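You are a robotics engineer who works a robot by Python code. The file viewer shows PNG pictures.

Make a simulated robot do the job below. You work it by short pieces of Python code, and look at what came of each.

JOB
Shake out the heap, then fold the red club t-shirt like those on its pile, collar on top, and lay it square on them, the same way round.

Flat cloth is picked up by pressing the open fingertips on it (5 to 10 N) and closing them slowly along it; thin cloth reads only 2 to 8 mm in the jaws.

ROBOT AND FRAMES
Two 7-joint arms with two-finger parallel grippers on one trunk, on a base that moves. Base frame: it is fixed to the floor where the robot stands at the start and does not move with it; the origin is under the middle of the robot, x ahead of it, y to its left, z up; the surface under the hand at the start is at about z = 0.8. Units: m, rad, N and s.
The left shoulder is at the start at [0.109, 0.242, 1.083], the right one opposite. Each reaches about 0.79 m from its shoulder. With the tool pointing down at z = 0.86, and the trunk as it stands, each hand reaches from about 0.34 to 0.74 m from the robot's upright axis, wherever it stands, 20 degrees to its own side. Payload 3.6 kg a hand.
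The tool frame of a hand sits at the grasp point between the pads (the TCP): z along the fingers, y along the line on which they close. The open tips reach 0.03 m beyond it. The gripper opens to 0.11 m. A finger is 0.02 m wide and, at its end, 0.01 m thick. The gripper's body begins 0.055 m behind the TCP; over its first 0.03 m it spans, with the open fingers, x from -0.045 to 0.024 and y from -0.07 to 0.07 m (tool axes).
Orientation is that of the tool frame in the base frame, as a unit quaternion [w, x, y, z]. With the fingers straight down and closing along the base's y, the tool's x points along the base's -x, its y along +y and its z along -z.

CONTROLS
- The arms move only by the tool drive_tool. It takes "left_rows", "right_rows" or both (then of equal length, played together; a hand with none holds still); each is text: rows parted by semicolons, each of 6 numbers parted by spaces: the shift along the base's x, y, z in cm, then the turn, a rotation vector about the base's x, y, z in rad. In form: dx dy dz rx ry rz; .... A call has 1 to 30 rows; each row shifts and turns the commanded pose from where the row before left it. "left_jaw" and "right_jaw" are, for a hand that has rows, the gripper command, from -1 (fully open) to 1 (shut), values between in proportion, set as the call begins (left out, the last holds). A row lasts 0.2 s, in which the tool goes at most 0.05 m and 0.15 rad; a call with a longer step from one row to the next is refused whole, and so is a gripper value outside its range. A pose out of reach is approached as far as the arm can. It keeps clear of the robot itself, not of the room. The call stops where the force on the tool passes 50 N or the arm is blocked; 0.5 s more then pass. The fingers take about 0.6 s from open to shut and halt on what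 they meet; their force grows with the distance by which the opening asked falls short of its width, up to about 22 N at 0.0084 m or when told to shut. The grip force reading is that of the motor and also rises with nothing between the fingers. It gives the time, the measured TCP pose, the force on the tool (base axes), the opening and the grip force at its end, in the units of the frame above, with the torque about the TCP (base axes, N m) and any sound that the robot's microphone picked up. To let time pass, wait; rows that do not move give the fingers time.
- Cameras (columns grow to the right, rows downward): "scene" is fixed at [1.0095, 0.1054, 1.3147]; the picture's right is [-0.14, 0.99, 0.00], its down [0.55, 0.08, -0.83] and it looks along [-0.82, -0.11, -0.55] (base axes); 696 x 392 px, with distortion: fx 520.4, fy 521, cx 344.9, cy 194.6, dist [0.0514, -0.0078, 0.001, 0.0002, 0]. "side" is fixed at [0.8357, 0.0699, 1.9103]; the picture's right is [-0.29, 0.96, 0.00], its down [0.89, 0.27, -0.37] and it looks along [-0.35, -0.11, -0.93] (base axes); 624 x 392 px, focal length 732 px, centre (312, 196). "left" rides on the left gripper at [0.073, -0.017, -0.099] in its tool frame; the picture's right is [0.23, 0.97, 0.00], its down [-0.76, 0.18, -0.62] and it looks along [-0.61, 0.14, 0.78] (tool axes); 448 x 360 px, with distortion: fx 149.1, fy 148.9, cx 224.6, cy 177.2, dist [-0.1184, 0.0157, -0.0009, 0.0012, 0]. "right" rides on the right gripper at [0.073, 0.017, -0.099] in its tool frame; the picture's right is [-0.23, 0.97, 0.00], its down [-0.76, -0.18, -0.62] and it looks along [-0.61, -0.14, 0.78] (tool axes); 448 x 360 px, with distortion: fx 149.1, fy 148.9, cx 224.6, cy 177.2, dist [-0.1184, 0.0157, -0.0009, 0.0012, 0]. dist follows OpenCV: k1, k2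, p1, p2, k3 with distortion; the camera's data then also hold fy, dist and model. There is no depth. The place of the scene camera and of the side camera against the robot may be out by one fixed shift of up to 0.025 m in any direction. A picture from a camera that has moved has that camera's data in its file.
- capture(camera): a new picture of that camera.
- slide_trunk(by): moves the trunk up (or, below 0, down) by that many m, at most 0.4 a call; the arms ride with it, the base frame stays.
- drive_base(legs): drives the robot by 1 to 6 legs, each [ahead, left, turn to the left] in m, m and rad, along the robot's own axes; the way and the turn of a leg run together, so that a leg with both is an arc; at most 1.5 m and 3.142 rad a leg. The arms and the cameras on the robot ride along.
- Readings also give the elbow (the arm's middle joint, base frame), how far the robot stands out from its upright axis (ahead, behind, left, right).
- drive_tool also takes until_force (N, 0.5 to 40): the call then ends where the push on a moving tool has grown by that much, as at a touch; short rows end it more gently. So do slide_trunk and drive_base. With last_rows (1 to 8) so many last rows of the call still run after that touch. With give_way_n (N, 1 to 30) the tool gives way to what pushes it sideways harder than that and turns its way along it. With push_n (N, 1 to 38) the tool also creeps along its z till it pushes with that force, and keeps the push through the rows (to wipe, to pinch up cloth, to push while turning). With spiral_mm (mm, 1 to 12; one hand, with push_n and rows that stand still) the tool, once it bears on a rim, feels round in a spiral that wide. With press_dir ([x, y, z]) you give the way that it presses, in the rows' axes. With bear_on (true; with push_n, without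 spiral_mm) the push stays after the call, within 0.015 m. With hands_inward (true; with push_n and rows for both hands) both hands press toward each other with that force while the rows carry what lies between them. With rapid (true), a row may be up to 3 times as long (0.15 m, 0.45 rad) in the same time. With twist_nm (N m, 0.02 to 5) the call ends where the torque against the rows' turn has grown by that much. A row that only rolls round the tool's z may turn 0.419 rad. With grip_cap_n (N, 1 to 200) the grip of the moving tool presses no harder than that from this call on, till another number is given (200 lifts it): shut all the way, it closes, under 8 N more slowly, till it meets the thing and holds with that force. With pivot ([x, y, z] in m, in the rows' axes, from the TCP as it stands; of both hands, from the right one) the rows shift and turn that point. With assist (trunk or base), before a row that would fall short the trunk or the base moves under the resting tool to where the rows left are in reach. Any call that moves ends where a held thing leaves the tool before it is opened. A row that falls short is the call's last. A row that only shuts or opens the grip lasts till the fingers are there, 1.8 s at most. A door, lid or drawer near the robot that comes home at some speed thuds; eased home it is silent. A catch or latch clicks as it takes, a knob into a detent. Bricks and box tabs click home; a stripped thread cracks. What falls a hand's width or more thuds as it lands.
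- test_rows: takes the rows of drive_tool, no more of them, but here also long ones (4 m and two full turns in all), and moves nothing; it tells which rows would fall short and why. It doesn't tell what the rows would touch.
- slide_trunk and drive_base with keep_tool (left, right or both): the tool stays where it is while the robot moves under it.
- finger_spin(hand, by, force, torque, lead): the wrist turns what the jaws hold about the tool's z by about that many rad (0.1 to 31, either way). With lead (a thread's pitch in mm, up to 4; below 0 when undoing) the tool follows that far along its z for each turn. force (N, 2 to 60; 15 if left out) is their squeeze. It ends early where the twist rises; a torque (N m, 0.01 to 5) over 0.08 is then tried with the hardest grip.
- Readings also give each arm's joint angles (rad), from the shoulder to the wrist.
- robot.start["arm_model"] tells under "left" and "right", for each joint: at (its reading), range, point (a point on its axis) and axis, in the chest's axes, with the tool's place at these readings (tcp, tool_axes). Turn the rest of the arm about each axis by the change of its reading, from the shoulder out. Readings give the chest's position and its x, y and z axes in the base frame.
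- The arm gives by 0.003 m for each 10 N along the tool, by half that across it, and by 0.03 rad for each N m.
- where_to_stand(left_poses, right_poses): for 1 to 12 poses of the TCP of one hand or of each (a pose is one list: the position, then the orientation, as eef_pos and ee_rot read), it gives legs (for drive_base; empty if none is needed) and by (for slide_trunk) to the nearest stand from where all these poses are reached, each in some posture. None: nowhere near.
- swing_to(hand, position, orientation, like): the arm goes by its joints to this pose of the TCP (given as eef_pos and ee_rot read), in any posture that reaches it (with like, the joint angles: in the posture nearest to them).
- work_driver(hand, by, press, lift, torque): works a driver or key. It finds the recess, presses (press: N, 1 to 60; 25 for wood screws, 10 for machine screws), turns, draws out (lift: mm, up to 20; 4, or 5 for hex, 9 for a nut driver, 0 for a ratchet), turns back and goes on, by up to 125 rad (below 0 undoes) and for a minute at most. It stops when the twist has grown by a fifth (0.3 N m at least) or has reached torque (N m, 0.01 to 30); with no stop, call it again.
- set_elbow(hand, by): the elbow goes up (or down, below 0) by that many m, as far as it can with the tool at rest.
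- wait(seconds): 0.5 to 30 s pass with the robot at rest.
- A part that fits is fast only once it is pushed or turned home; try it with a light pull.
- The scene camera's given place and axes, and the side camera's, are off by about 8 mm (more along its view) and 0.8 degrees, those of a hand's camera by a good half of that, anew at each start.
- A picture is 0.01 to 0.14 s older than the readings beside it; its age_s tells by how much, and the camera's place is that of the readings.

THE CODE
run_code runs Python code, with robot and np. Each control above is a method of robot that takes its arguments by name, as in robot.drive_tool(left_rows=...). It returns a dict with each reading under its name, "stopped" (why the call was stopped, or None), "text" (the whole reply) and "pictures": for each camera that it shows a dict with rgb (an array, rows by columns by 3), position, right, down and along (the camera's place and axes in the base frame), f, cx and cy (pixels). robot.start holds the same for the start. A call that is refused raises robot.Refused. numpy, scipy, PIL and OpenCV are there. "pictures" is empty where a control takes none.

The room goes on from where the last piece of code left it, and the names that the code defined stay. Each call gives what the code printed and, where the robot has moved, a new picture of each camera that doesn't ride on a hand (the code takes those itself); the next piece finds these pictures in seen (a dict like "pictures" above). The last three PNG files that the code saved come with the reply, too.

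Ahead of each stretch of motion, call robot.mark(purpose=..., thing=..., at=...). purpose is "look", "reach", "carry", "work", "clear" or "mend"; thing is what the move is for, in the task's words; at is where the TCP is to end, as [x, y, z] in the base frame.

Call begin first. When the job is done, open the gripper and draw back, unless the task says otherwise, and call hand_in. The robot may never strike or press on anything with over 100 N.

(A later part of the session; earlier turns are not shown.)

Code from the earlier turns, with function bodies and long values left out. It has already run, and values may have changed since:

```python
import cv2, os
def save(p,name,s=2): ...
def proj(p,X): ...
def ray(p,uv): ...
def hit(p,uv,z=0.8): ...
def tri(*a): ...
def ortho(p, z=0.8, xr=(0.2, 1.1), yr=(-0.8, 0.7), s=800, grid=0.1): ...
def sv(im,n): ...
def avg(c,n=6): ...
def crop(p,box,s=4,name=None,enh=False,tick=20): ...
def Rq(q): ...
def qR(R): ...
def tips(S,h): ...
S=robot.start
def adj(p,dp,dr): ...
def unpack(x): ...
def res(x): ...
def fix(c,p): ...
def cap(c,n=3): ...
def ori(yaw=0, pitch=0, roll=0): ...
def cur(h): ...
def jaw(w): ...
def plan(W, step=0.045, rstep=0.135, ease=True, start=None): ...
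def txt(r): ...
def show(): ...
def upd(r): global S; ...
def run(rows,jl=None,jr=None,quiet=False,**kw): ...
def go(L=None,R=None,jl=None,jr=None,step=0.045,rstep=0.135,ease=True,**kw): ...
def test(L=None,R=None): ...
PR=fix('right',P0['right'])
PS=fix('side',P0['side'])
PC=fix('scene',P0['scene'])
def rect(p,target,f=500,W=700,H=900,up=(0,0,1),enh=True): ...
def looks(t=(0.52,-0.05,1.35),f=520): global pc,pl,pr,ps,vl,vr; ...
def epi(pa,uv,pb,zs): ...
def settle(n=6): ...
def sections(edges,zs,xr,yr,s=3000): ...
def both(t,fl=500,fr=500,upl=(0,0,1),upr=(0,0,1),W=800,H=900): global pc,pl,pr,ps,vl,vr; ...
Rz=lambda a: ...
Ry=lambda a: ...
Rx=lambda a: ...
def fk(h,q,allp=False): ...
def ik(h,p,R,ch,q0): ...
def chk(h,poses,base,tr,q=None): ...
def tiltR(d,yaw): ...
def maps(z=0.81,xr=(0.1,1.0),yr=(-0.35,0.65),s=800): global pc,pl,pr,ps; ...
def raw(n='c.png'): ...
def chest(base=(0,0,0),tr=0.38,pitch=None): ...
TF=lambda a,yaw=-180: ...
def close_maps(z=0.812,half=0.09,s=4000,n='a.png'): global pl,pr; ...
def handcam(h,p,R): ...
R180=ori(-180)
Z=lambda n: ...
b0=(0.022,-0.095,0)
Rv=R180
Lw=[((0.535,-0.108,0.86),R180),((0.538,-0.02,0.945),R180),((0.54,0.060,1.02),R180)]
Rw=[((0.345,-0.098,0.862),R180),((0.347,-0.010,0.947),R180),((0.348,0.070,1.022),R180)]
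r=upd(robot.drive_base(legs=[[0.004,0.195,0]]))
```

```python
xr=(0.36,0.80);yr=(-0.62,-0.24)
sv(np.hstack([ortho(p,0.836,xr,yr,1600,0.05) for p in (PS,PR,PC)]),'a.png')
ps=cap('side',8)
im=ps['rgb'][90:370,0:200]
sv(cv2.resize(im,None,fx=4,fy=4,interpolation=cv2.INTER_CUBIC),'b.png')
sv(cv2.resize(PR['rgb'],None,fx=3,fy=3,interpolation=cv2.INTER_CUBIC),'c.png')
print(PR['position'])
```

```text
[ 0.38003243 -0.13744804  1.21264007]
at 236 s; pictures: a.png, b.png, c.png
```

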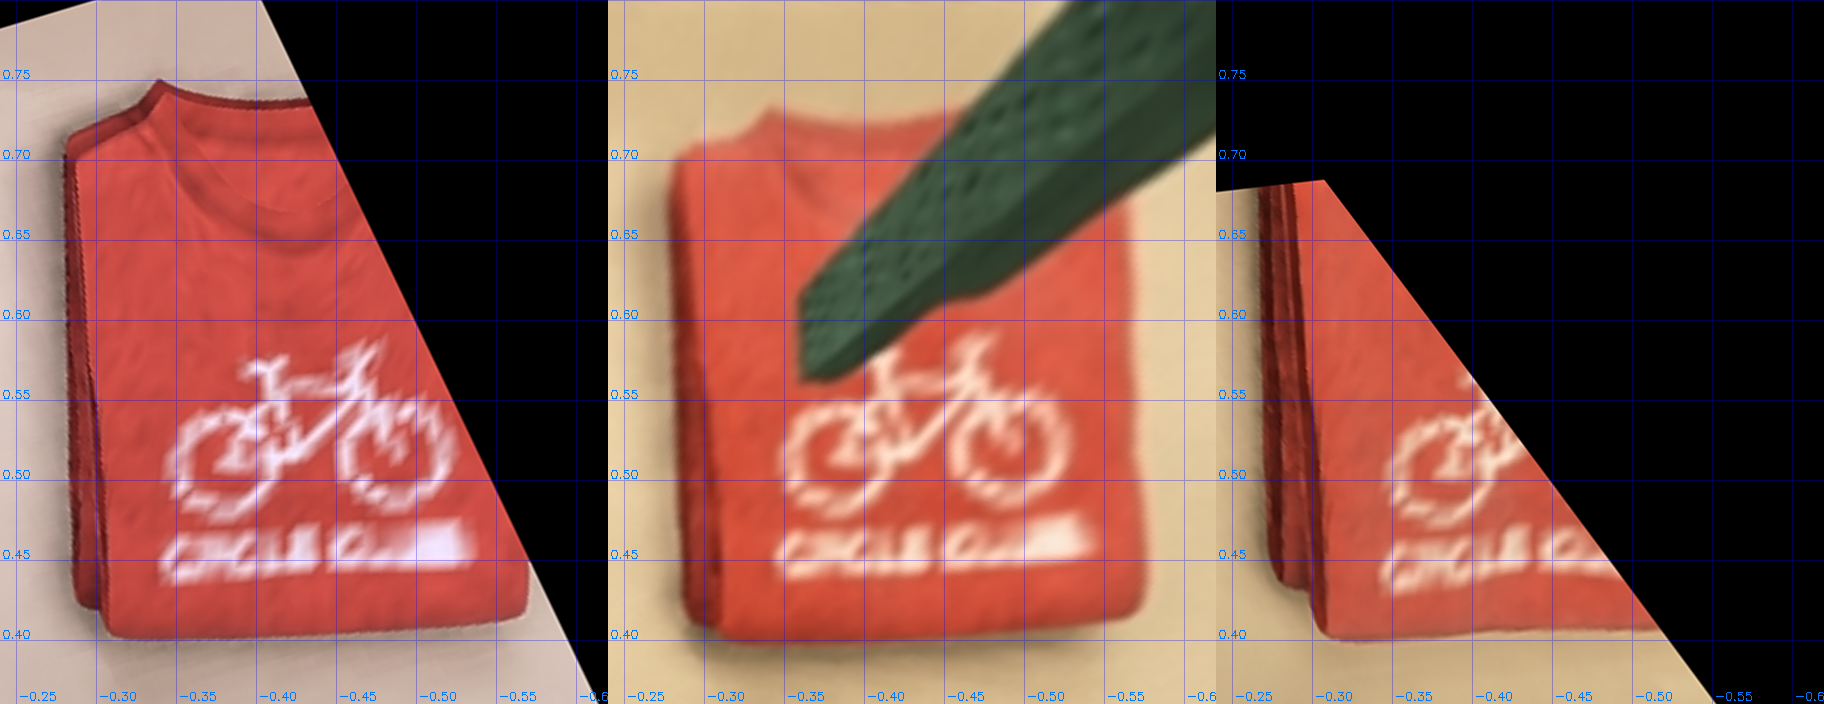

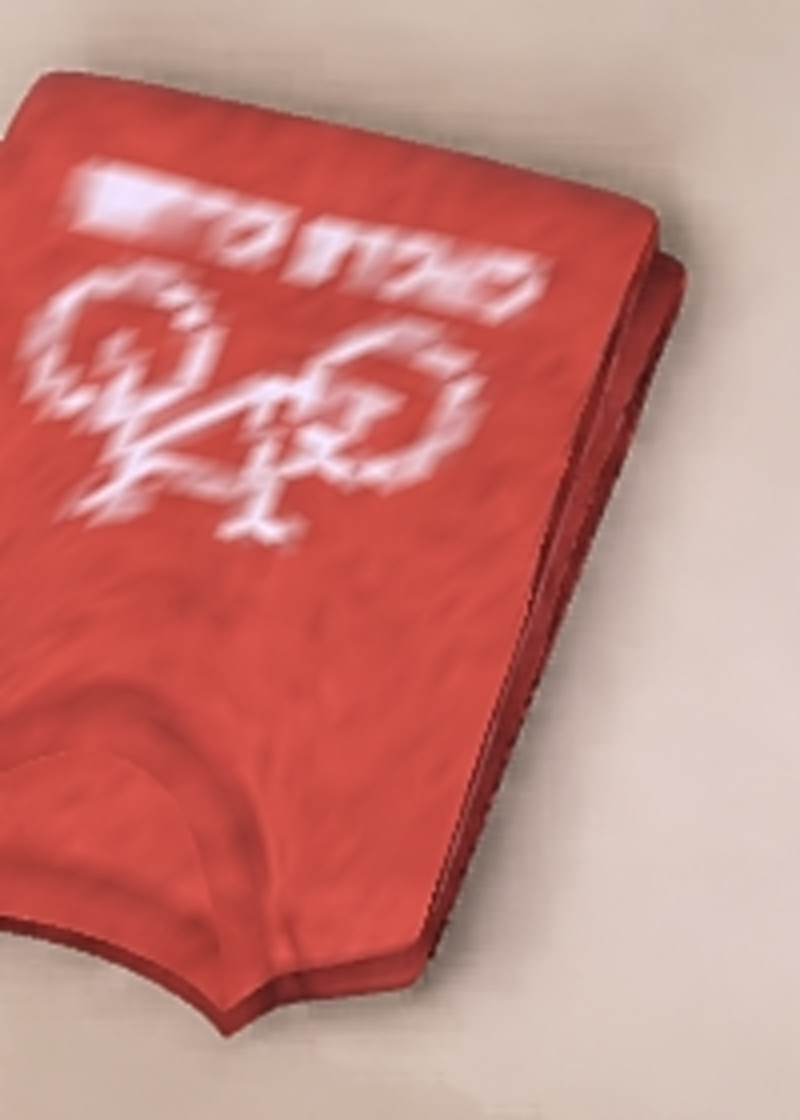

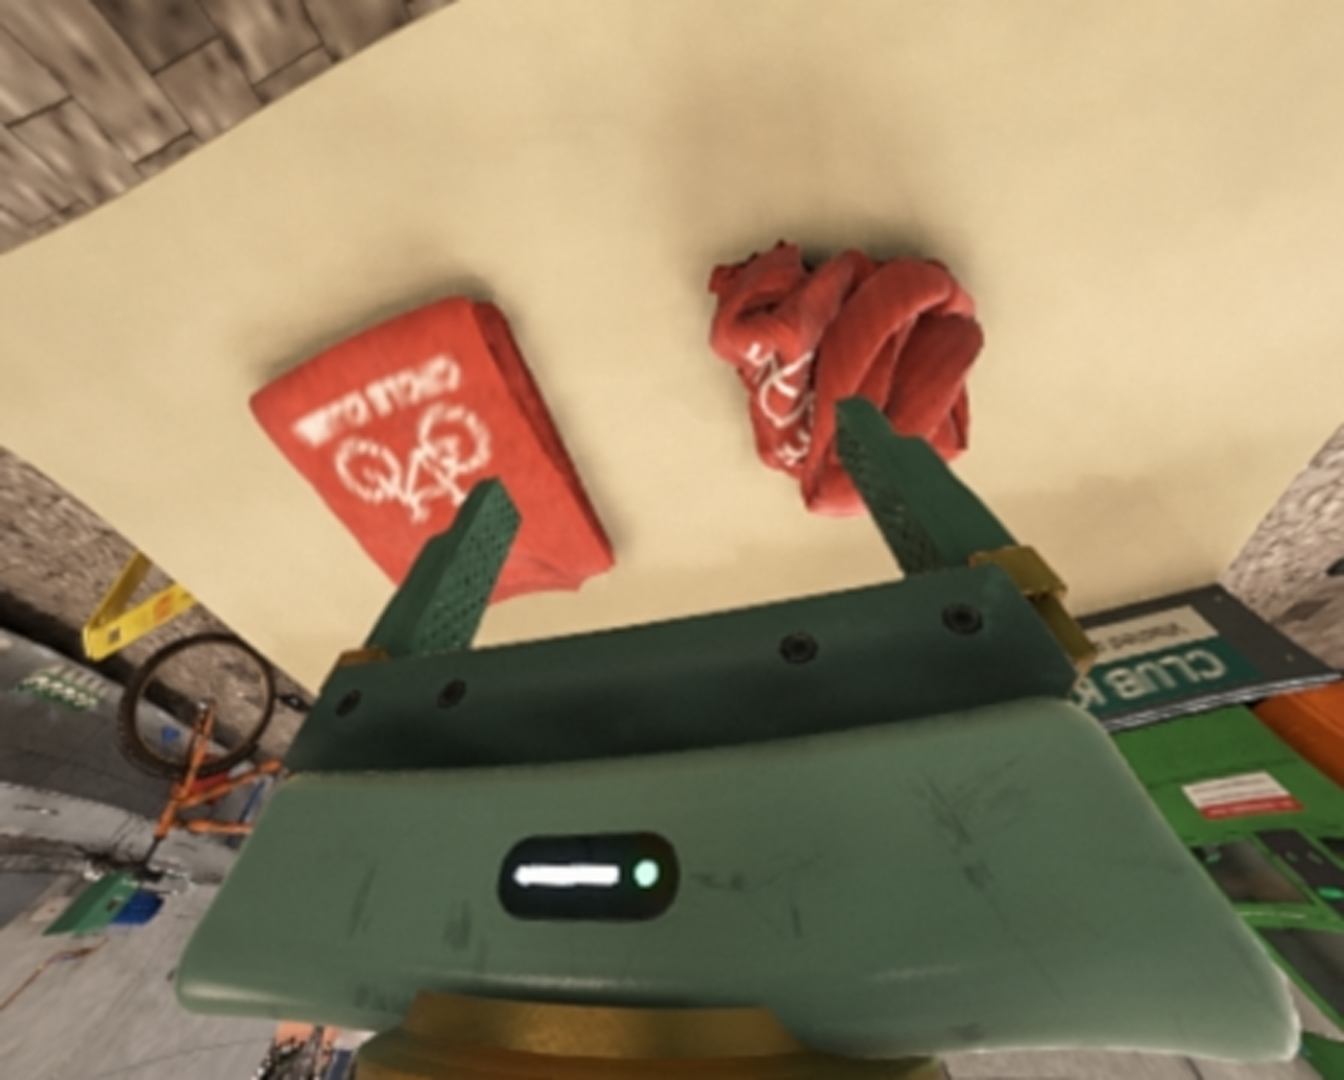

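```python
pL,RL=cur('left');pR,RR=cur('right')
for b in [(0.01,0.31,0),(0.008,0.325,0)]:
    print(b)
    q=chk('left',[(pL,R180),((0.55,0.37,0.95),R180),((0.552,0.481,0.85),R180),((0.555,0.48,0.836),R180)],b,0.14)
    q=chk('right',[(pR,R180),((0.355,0.38,0.95),R180),((0.357,0.491,0.85),R180),((0.355,0.50,0.838),R180),((0.355,0.51,0.838),R180)],b,0.14)
r=robot.test_rows(left_rows='1.8 -21.5 0 0 0 0',right_rows='1.8 -21.5 0 0 0 0');print(r['text'])
r=robot.test_rows(left_rows='1.8 -21.5 0 0 0 0; 0.8 22.5 -17 0 0 0;0 1.5 -1 0 0 0',right_rows='1.8 -21.5 0 0 0 0; 0.6 22.5 -17 0 0 0;0 1.5 -1 0 0 0');print(r['text'])
```

```text
(0.01, 0.31, 0)
left [0.54 0.26 1.02] err 0.000 0.00 [ 1.53 -0.1  -1.36  0.97  2.01 -2.06 -1.41] el [0.37 0.49 1.19]
left [0.55 0.37 0.95] err 0.000 0.00 [ 1.38  0.23 -1.35  1.25  1.89 -1.97 -1.51] el [0.37 0.59 1.14]
left [0.55 0.48 0.85] err 0.000 0.00 [ 1.18  0.45 -1.34  1.25  1.67 -1.73 -1.84] el [0.33 0.66 1.09]
left [0.56 0.48 0.84] err 0.000 0.00 [ 1.17  0.42 -1.34  1.19  1.64 -1.69 -1.88] el [0.33 0.65 1.08]
right [0.35 0.27 1.02] err 0.000 0.00 [ 1.65  0.39 -1.59  2.12 -2.22  1.89  1.13] el [ 0.37 -0.02  1.22]
right [0.36 0.38 0.95] err 0.000 0.00 [ 1.51  0.01 -1.68  1.74 -2.33  1.8   1.18] el [0.38 0.09 1.17]
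right [0.36 0.49 0.85] err 0.000 0.00 [ 1.25 -0.38 -1.75  1.09 -2.42  1.65  1.04] el [0.32 0.21 1.1 ]
right [0.36 0.5  0.84] err 0.004 0.02 [ 1.08 -0.38 -1.57  1.06 -2.73  1.78  0.91] el [0.3  0.21 1.07]
right [0.36 0.51 0.84] err 0.009 0.04 [ 1.07 -0.38 -1.57  1.06 -2.72  1.76  0.93] el [0.3  0.21 1.07]
(0.008, 0.325, 0)
left [0.54 0.26 1.02] err 0.000 0.00 [ 1.54 -0.17 -1.36  0.88  2.   -2.04 -1.44] el [0.37 0.49 1.19]
left [0.55 0.37 0.95] err 0.000 0.00 [ 1.39  0.18 -1.36  1.2   1.88 -1.96 -1.52] el [0.37 0.6  1.14]
left [0.55 0.48 0.85] err 0.000 0.00 [ 1.2   0.41 -1.35  1.22  1.67 -1.72 -1.82] el [0.33 0.66 1.09]
left [0.56 0.48 0.84] err 0.000 0.00 [ 1.18  0.38 -1.35  1.16  1.64 -1.68 -1.86] el [0.33 0.66 1.09]
right [0.35 0.27 1.02] err 0.000 0.00 [ 1.66  0.44 -1.6   2.15 -2.22  1.89  1.11] el [ 0.36 -0.02  1.22]
right [0.36 0.38 0.95] err 0.000 0.00 [ 1.51  0.06 -1.68  1.79 -2.33  1.8   1.18] el [0.38 0.09 1.17]
right [0.36 0.49 0.85] err 0.000 0.00 [ 1.28 -0.33 -1.78  1.17 -2.38  1.63  1.08] el [0.33 0.21 1.11]
right [0.36 0.5  0.84] err 0.000 0.00 [ 1.25 -0.37 -1.79  1.09 -2.39  1.6   1.07] el [0.32 0.22 1.1 ]
right [0.36 0.51 0.84] err 0.001 0.01 [ 1.08 -0.38 -1.58  1.05 -2.72  1.79  0.9 ] el [0.3  0.23 1.07]
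every row is in reach
every row is in reach
at 236 s; pictures: scene, side
```

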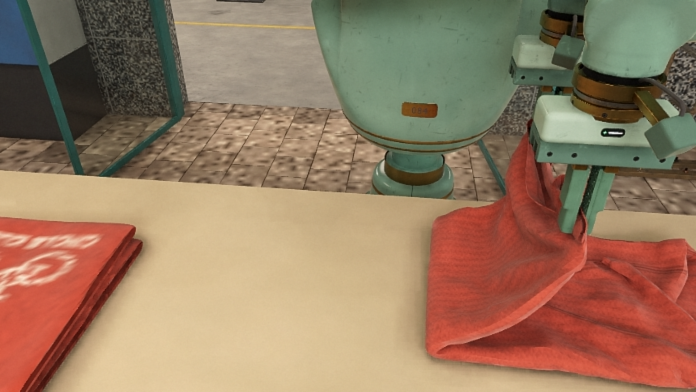

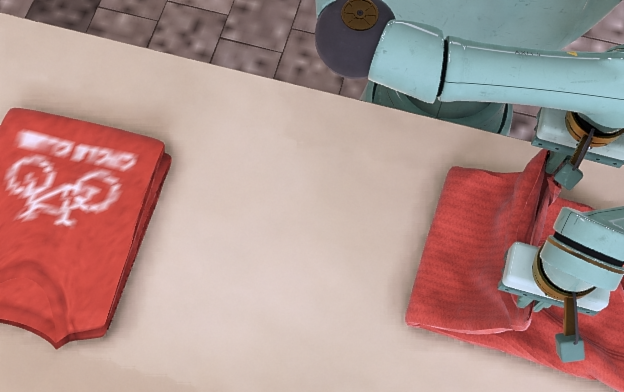

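```python
r=upd(robot.drive_base(legs=[[-0.02,0.212,0]],keep_tool='both'));show();print(S['robot x, y, heading'])
if not r['stopped']:
    Lw=[((0.548,0.36,0.955),R180),((0.551,0.445,0.882),R180)]
    Rw=[((0.356,0.37,0.957),R180),((0.359,0.455,0.884),R180)]
    r=test(L=Lw,R=Rw)
    if 'every row' in r['text']:
        go(L=Lw,R=Rw,step=0.026)
maps(z=0.815,xr=(0.2,0.7),yr=(0.05,0.65),s=1500);raw()
```

```text
left [0.544 0.253 1.018] F [-0.5 -0.3 -0.3] w 0.0066 g 7.7 j [ 1.54 -0.14 -1.35  0.91  2.   -2.06 -1.42]
right [0.352 0.263 1.021] F [-0.6 -0.1 -0.5] w 0.005 g 22.0 j [ 1.66  0.41 -1.59  2.12 -2.21  1.89  1.1 ]
t 240.8 stopped None chest [0.0477, 0.3128, 1.2277]
[0.0066, 0.316, -0.006]
every row is in reach
left [0.55  0.446 0.882] F [-0.4 -0.6  0.3] w 0.0066 g 7.2 j [ 1.23  0.38 -1.31  1.27  1.72 -1.84 -1.71]
right [0.358 0.455 0.884] F [-0.7 -0.3 -0.4] w 0.005 g 22.1 j [ 1.38 -0.24 -1.76  1.35 -2.35  1.68  1.12]
t 243.7 stopped None chest [0.0477, 0.3133, 1.2277]
at 244 s; pictures: scene, side, a.png, b.png, c.png
```

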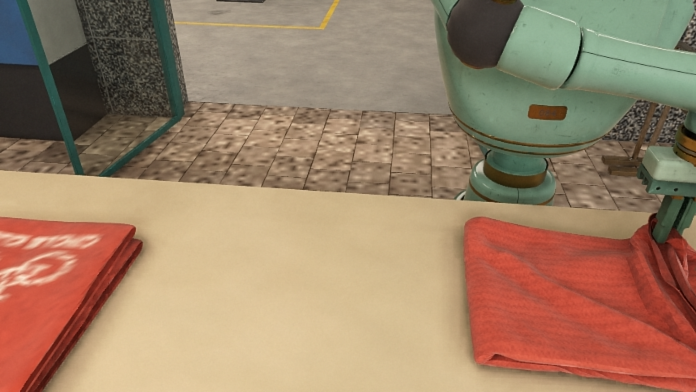

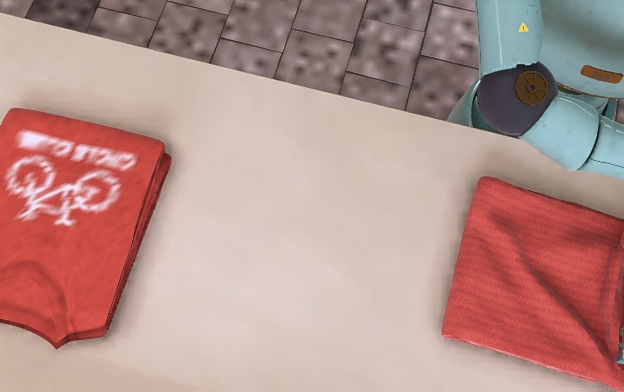

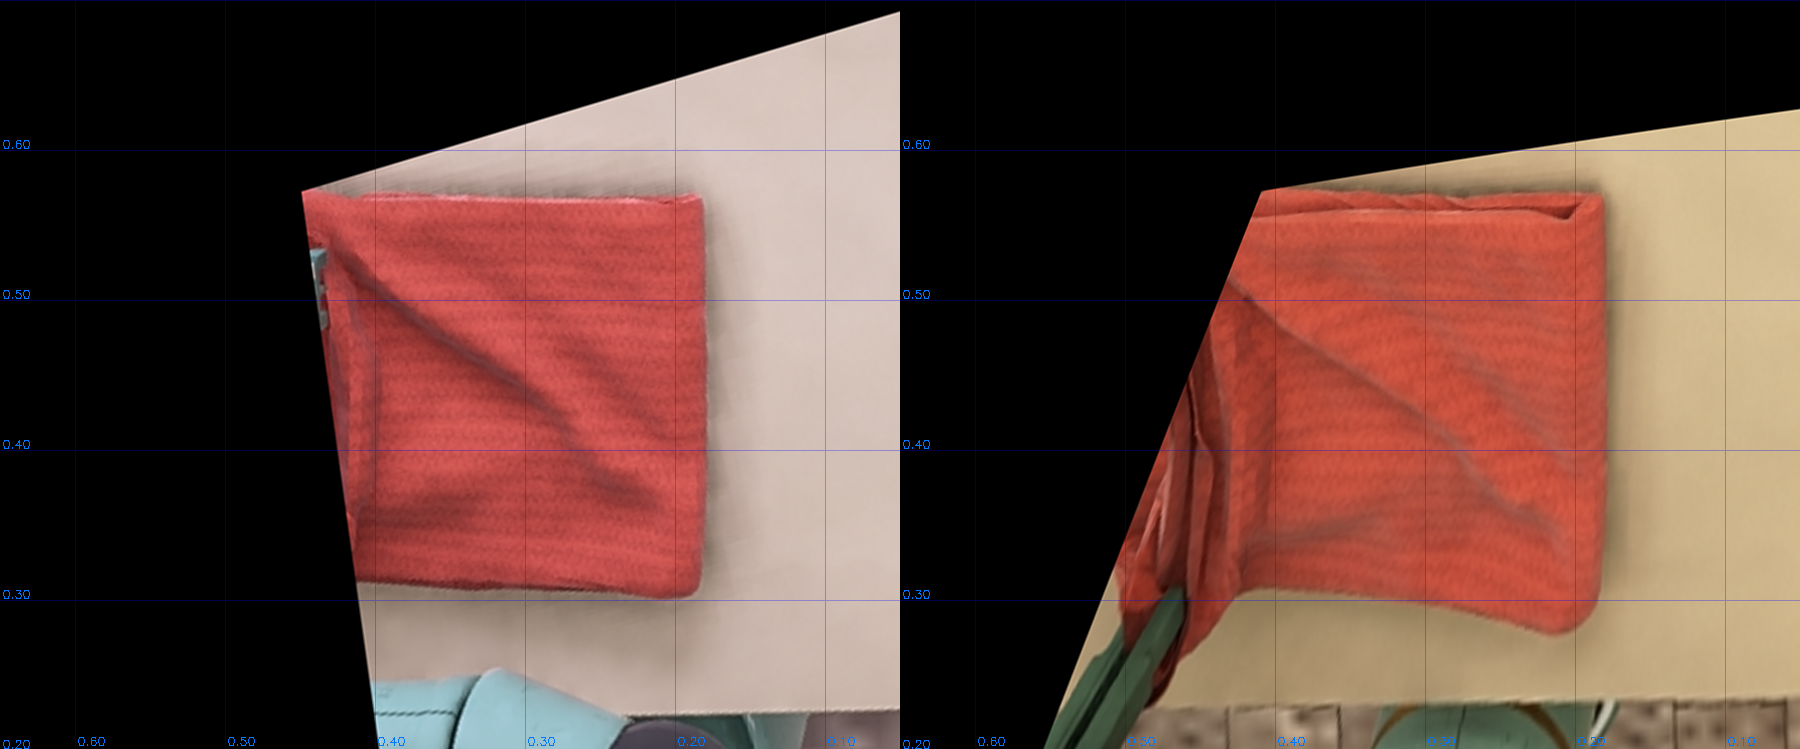

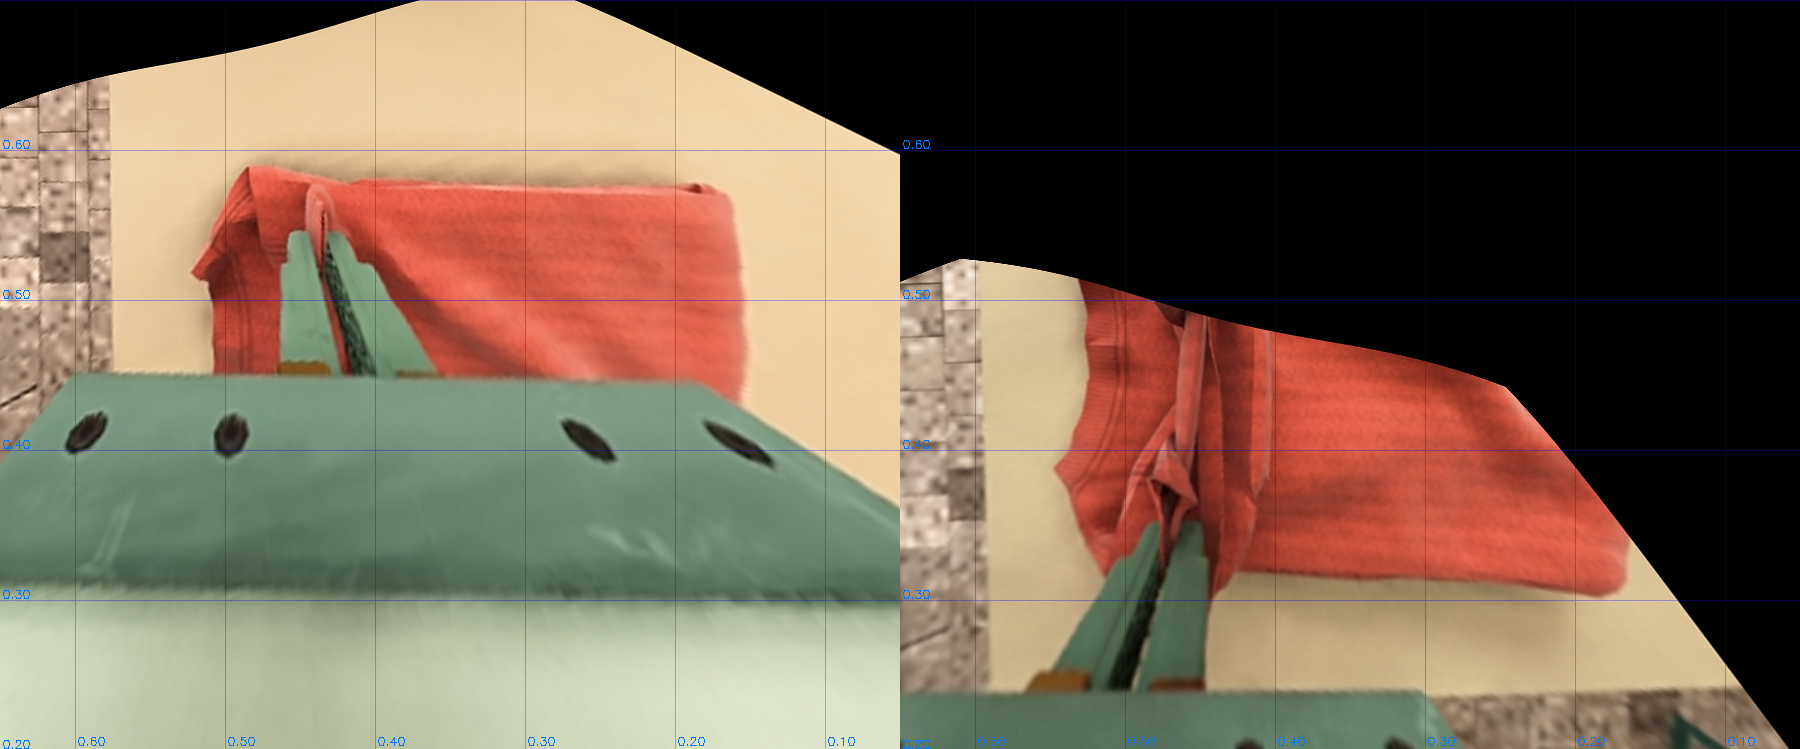

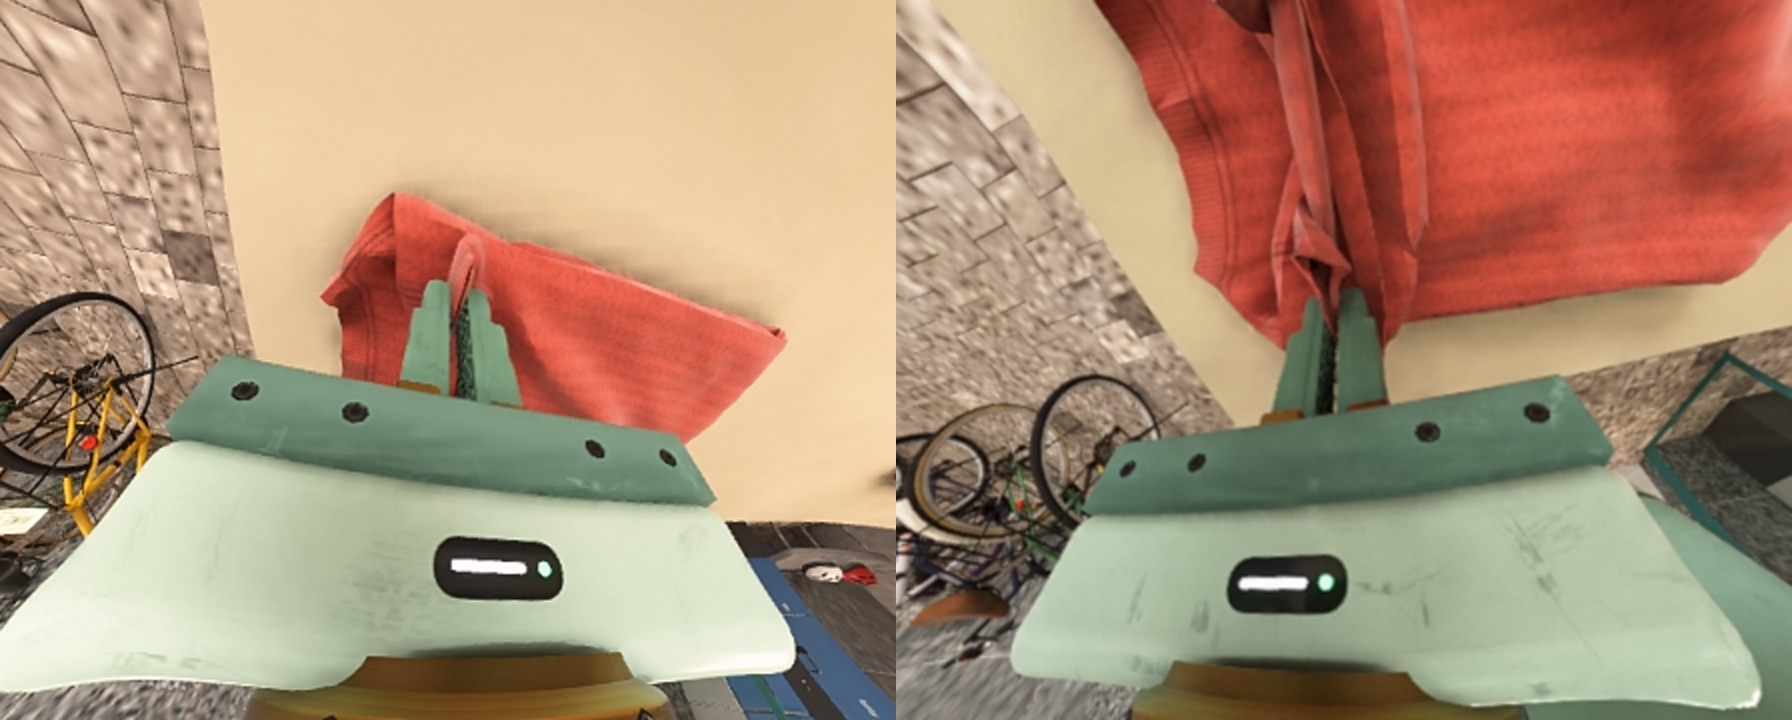

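```python
pc=cap('scene',8)
sv(cv2.resize(pc['rgb'][170:392,540:696],None,fx=5,fy=5,interpolation=cv2.INTER_CUBIC),'a.png')
pr=cap('right',8)
sv(cv2.resize(pr['rgb'][0:220,120:330],None,fx=5,fy=5,interpolation=cv2.INTER_CUBIC),'b.png')
sv(np.hstack([np.vstack([ortho(p,z,(0.28,0.56),(0.36,0.54),1800,0.02) for p in (pr,pc)]) for z in (0.82,0.835,0.85)]),'c.png')
```

```text
at 244 s; pictures: a.png, b.png, c.png
```

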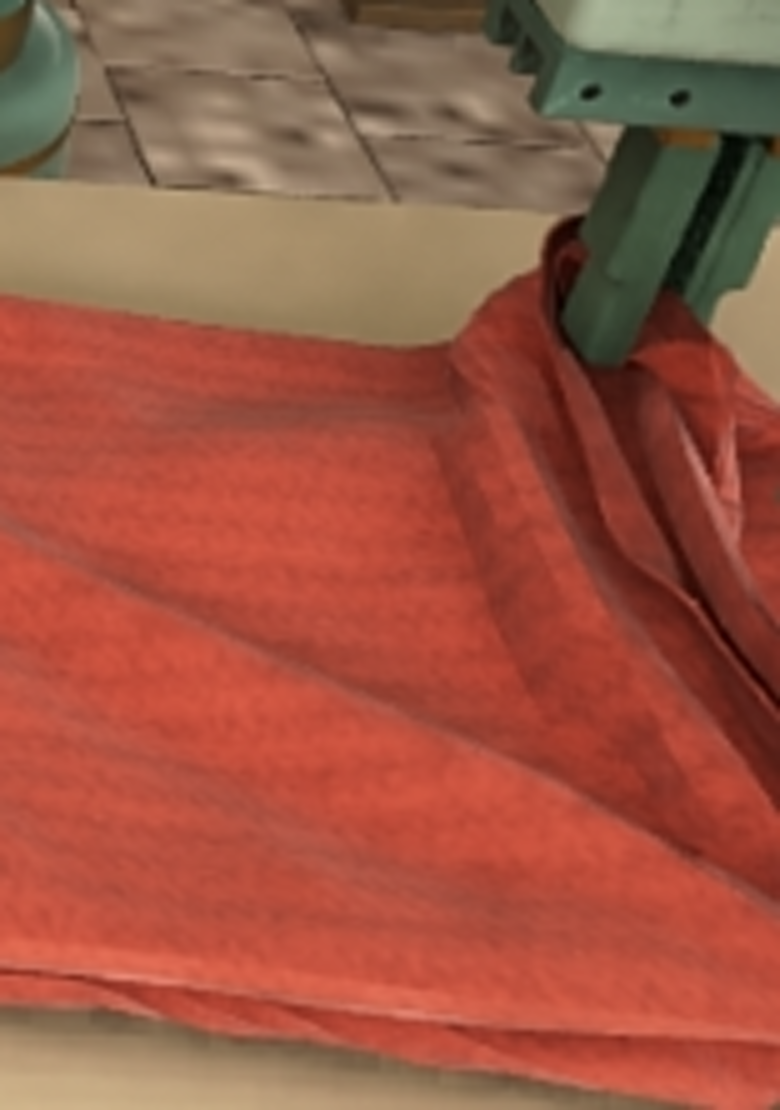

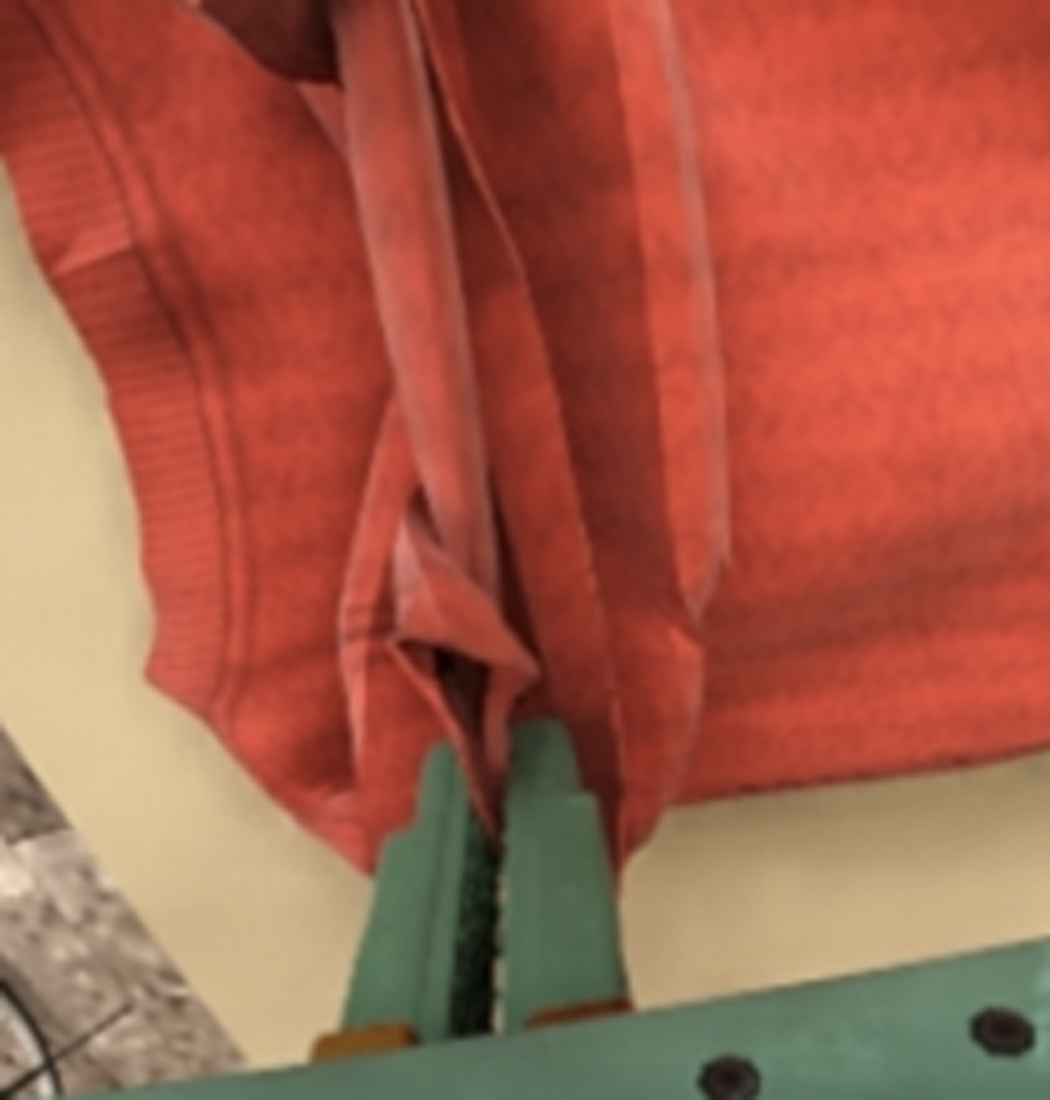

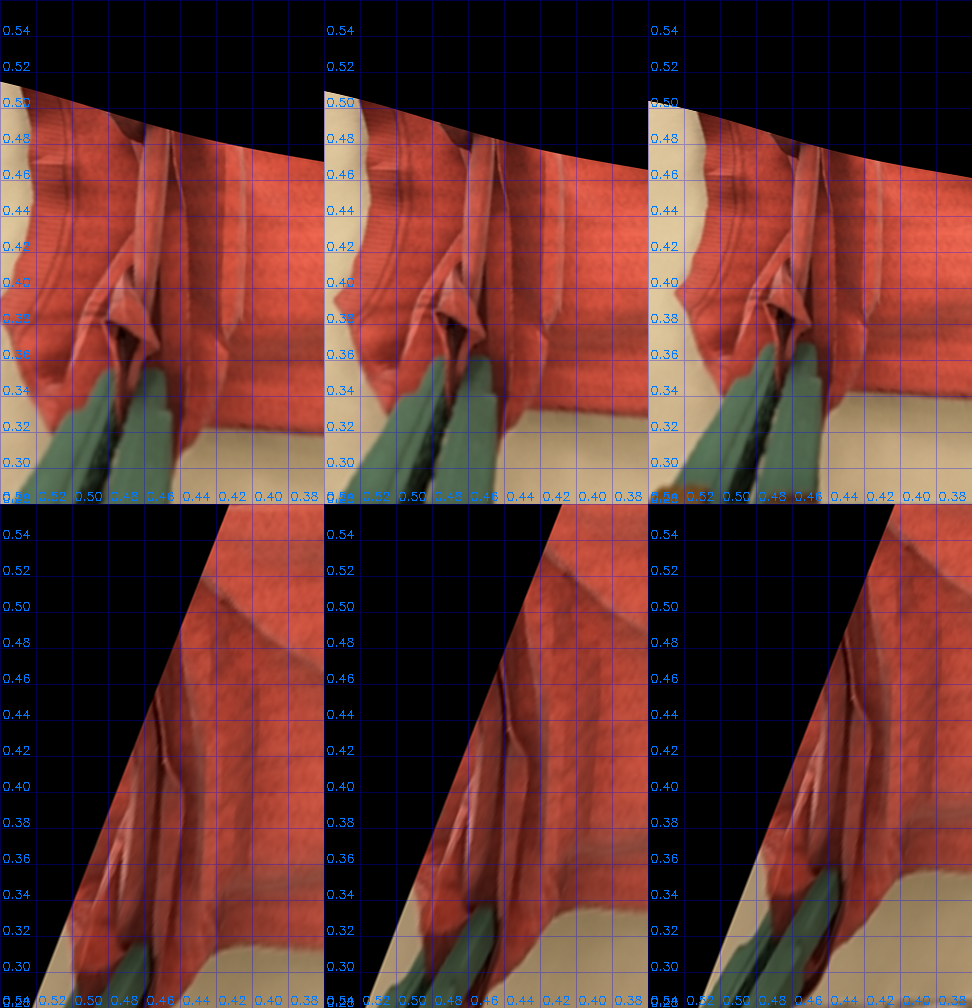

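```python
Lw=[((0.552,0.466,0.864),R180),((0.552,0.474,0.851),R180)]
Rw=[((0.359,0.477,0.866),R180),((0.359,0.486,0.853),R180)]
r=test(L=Lw,R=Rw)
if 'every row' in r['text']:
    go(L=Lw,R=Rw,step=0.012)
maps(z=0.815,xr=(0.2,0.7),yr=(0.05,0.65),s=1500);raw()
```

```text
every row is in reach
left [0.552 0.474 0.852] F [-0.5 -0.7  1.1] w 0.0067 g 8.0 j [ 1.17  0.41 -1.3   1.23  1.65 -1.76 -1.82]
right [0.36  0.486 0.854] F [-0.5 -0.6  0.2] w 0.005 g 21.9 j [ 1.3  -0.36 -1.78  1.13 -2.36  1.61  1.08]
t 245.7 stopped None chest [0.0478, 0.3133, 1.2278]
at 246 s; pictures: scene, side, a.png, b.png, c.png
```

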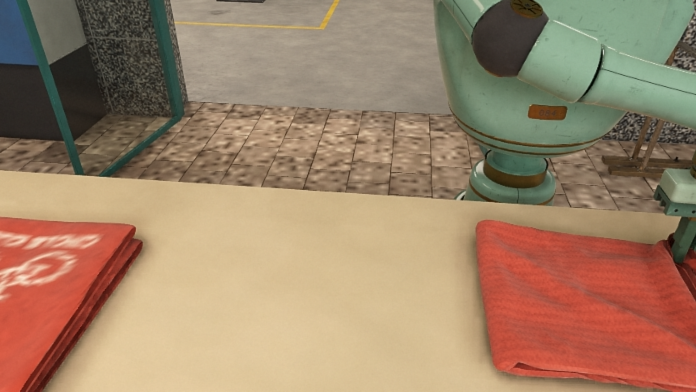

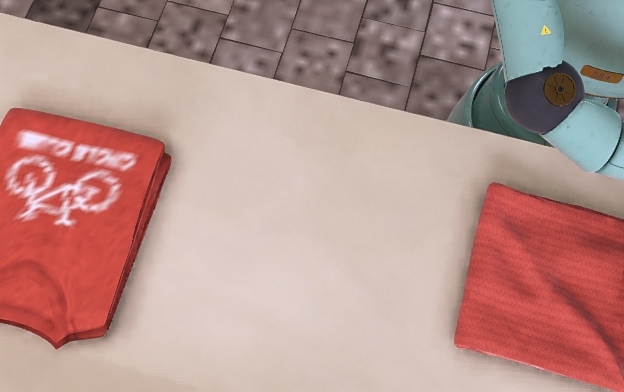

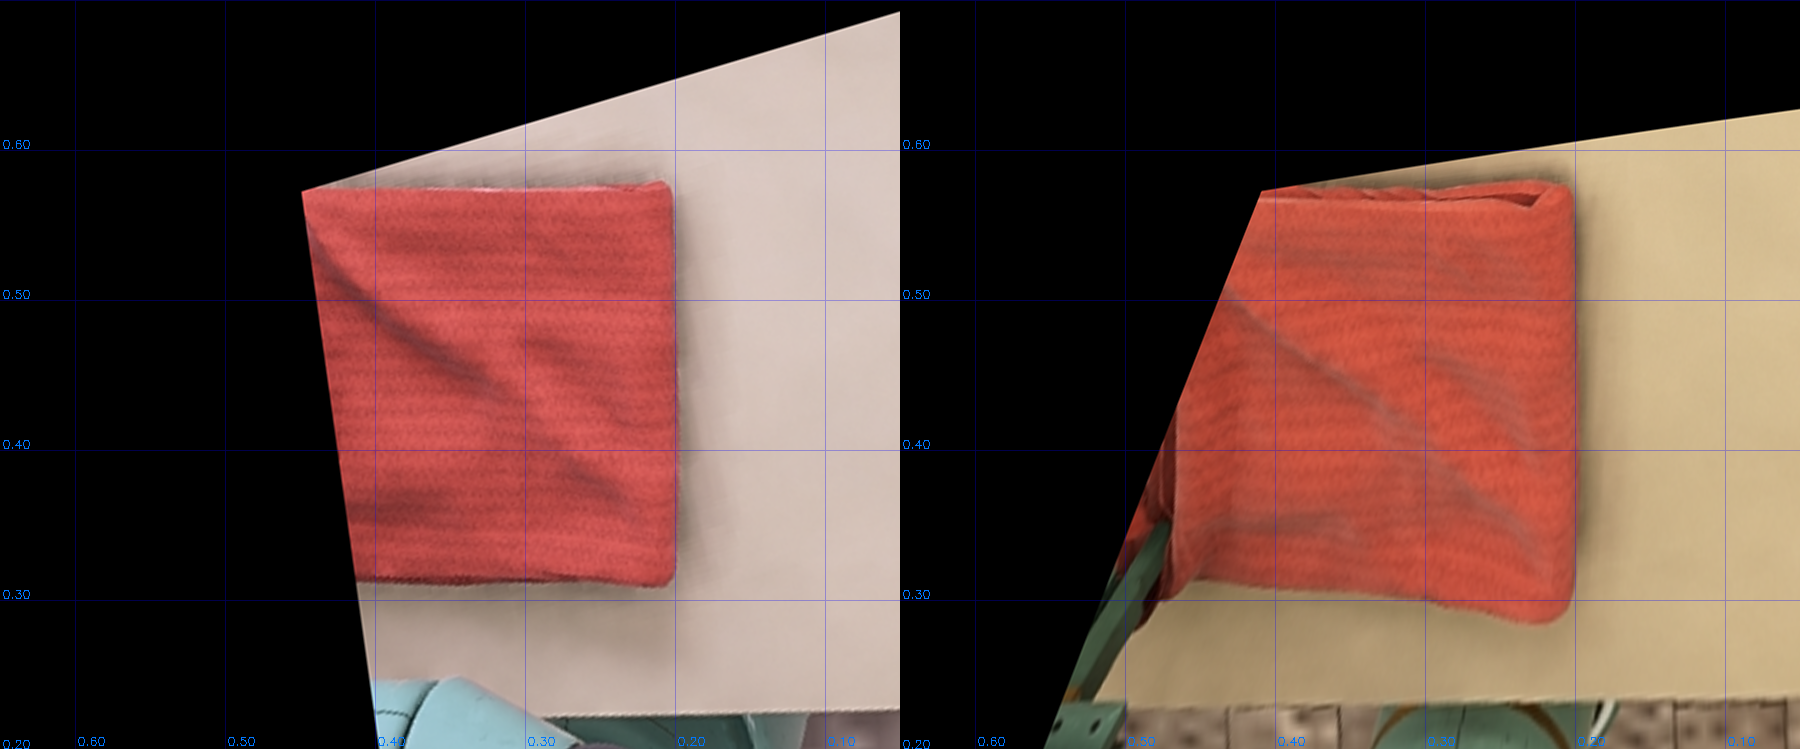

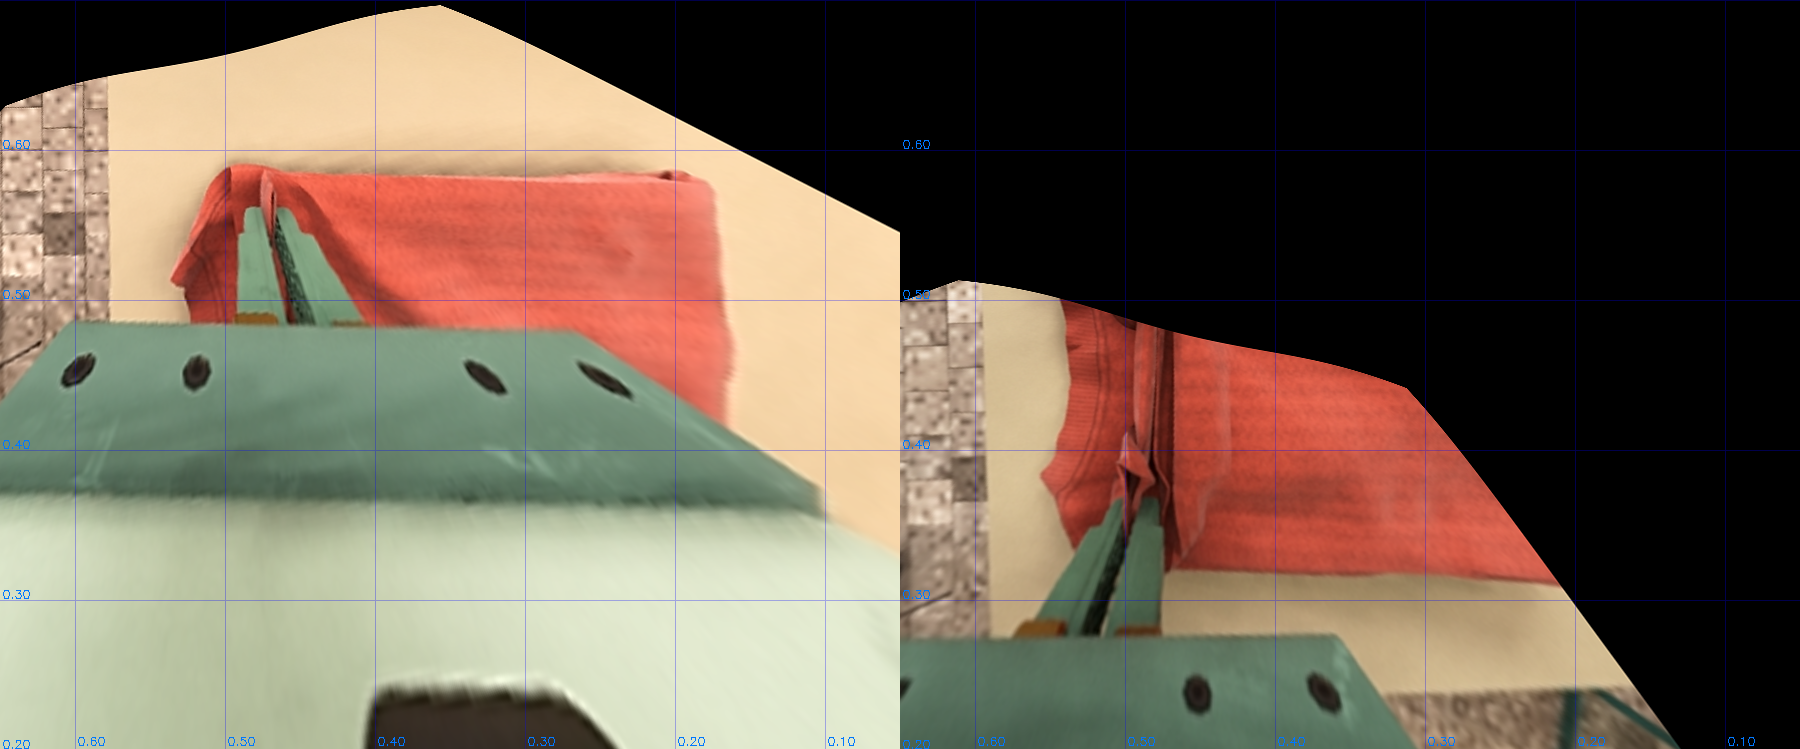

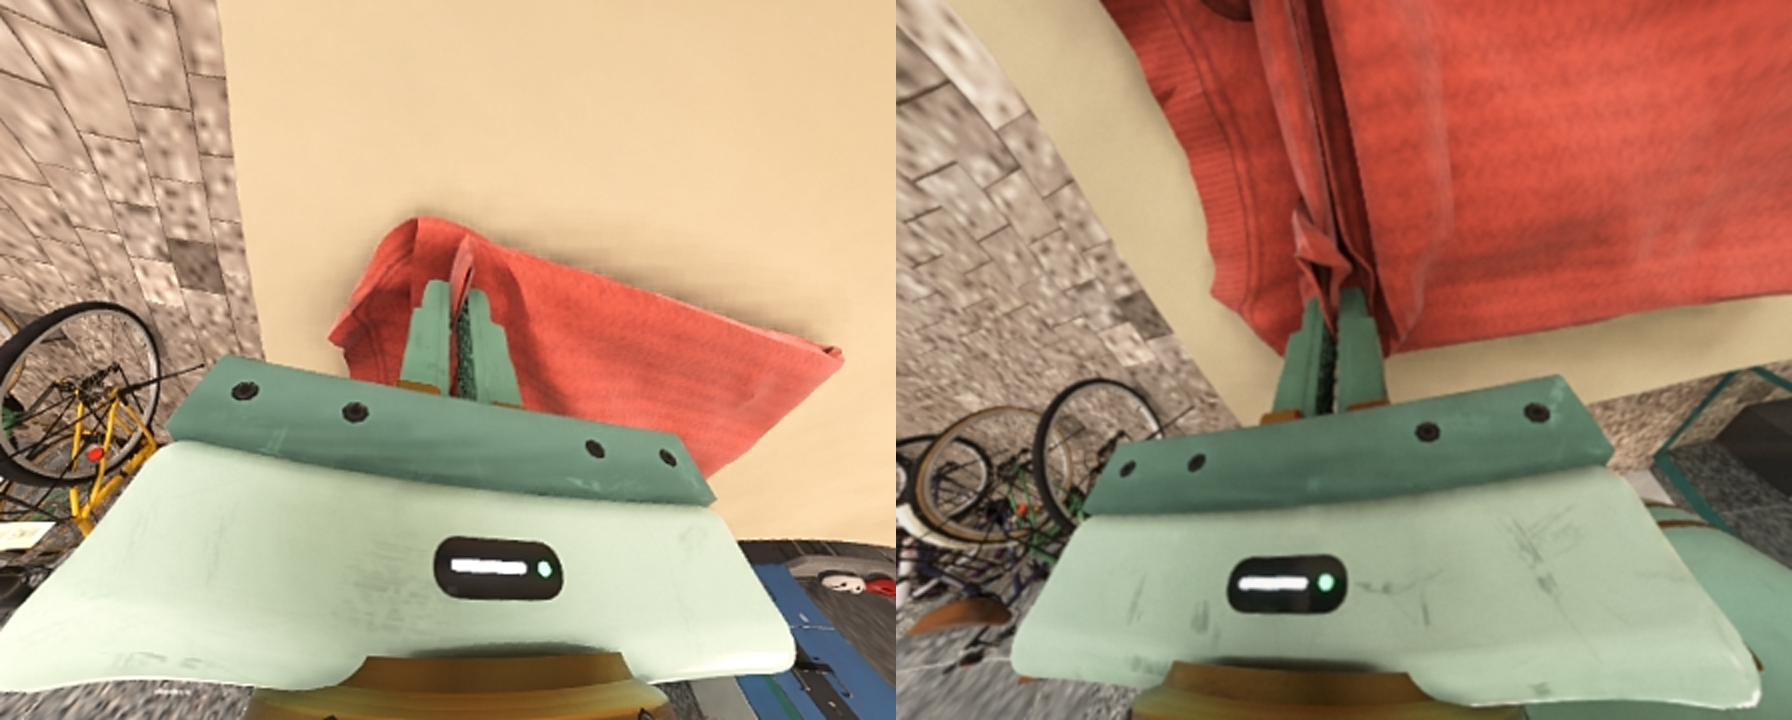

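```python
Rb=Rx(12)*R180
Lw=[((0.552,0.483,0.853),Rx(4)*R180),((0.552,0.497,0.860),Rb),((0.552,0.495,0.89),Rx(6)*R180)]
Rw=[((0.359,0.495,0.855),Rx(4)*R180),((0.359,0.509,0.862),Rb),((0.359,0.507,0.892),Rx(6)*R180)]
r=test(L=Lw,R=Rw)
if 'every row' in r['text']:
    robot.mark(purpose="clear",thing="hem of the red club t-shirt",at=[0.552,0.495,0.89])
    rows=plan({'left':Lw,'right':Rw},0.012,0.06)
    rows={h:np.vstack([np.zeros((1,6)),v]) for h,v in rows.items()}
    run(rows,jaw(0.028),jaw(0.028))
    settle()
    close_maps(0.815,half=0.11,s=3500);raw()
```

```text
every row is in reach
left [0.552 0.495 0.89 ] F [-0.7 -0.5 -0.1] w 0.0277 g 0.1 j [ 1.25  0.45 -1.33  1.3   1.74 -1.93 -1.7 ]
right [0.359 0.507 0.891] F [-0.6 -0.4  0. ] w 0.028 g 0.1 j [ 1.34 -0.34 -1.71  1.2  -2.34  1.6   1.11]
t 248.3 stopped None chest [0.048, 0.3133, 1.2277]
moving px 0
at 248 s; pictures: scene, side, a.png, c.png
```

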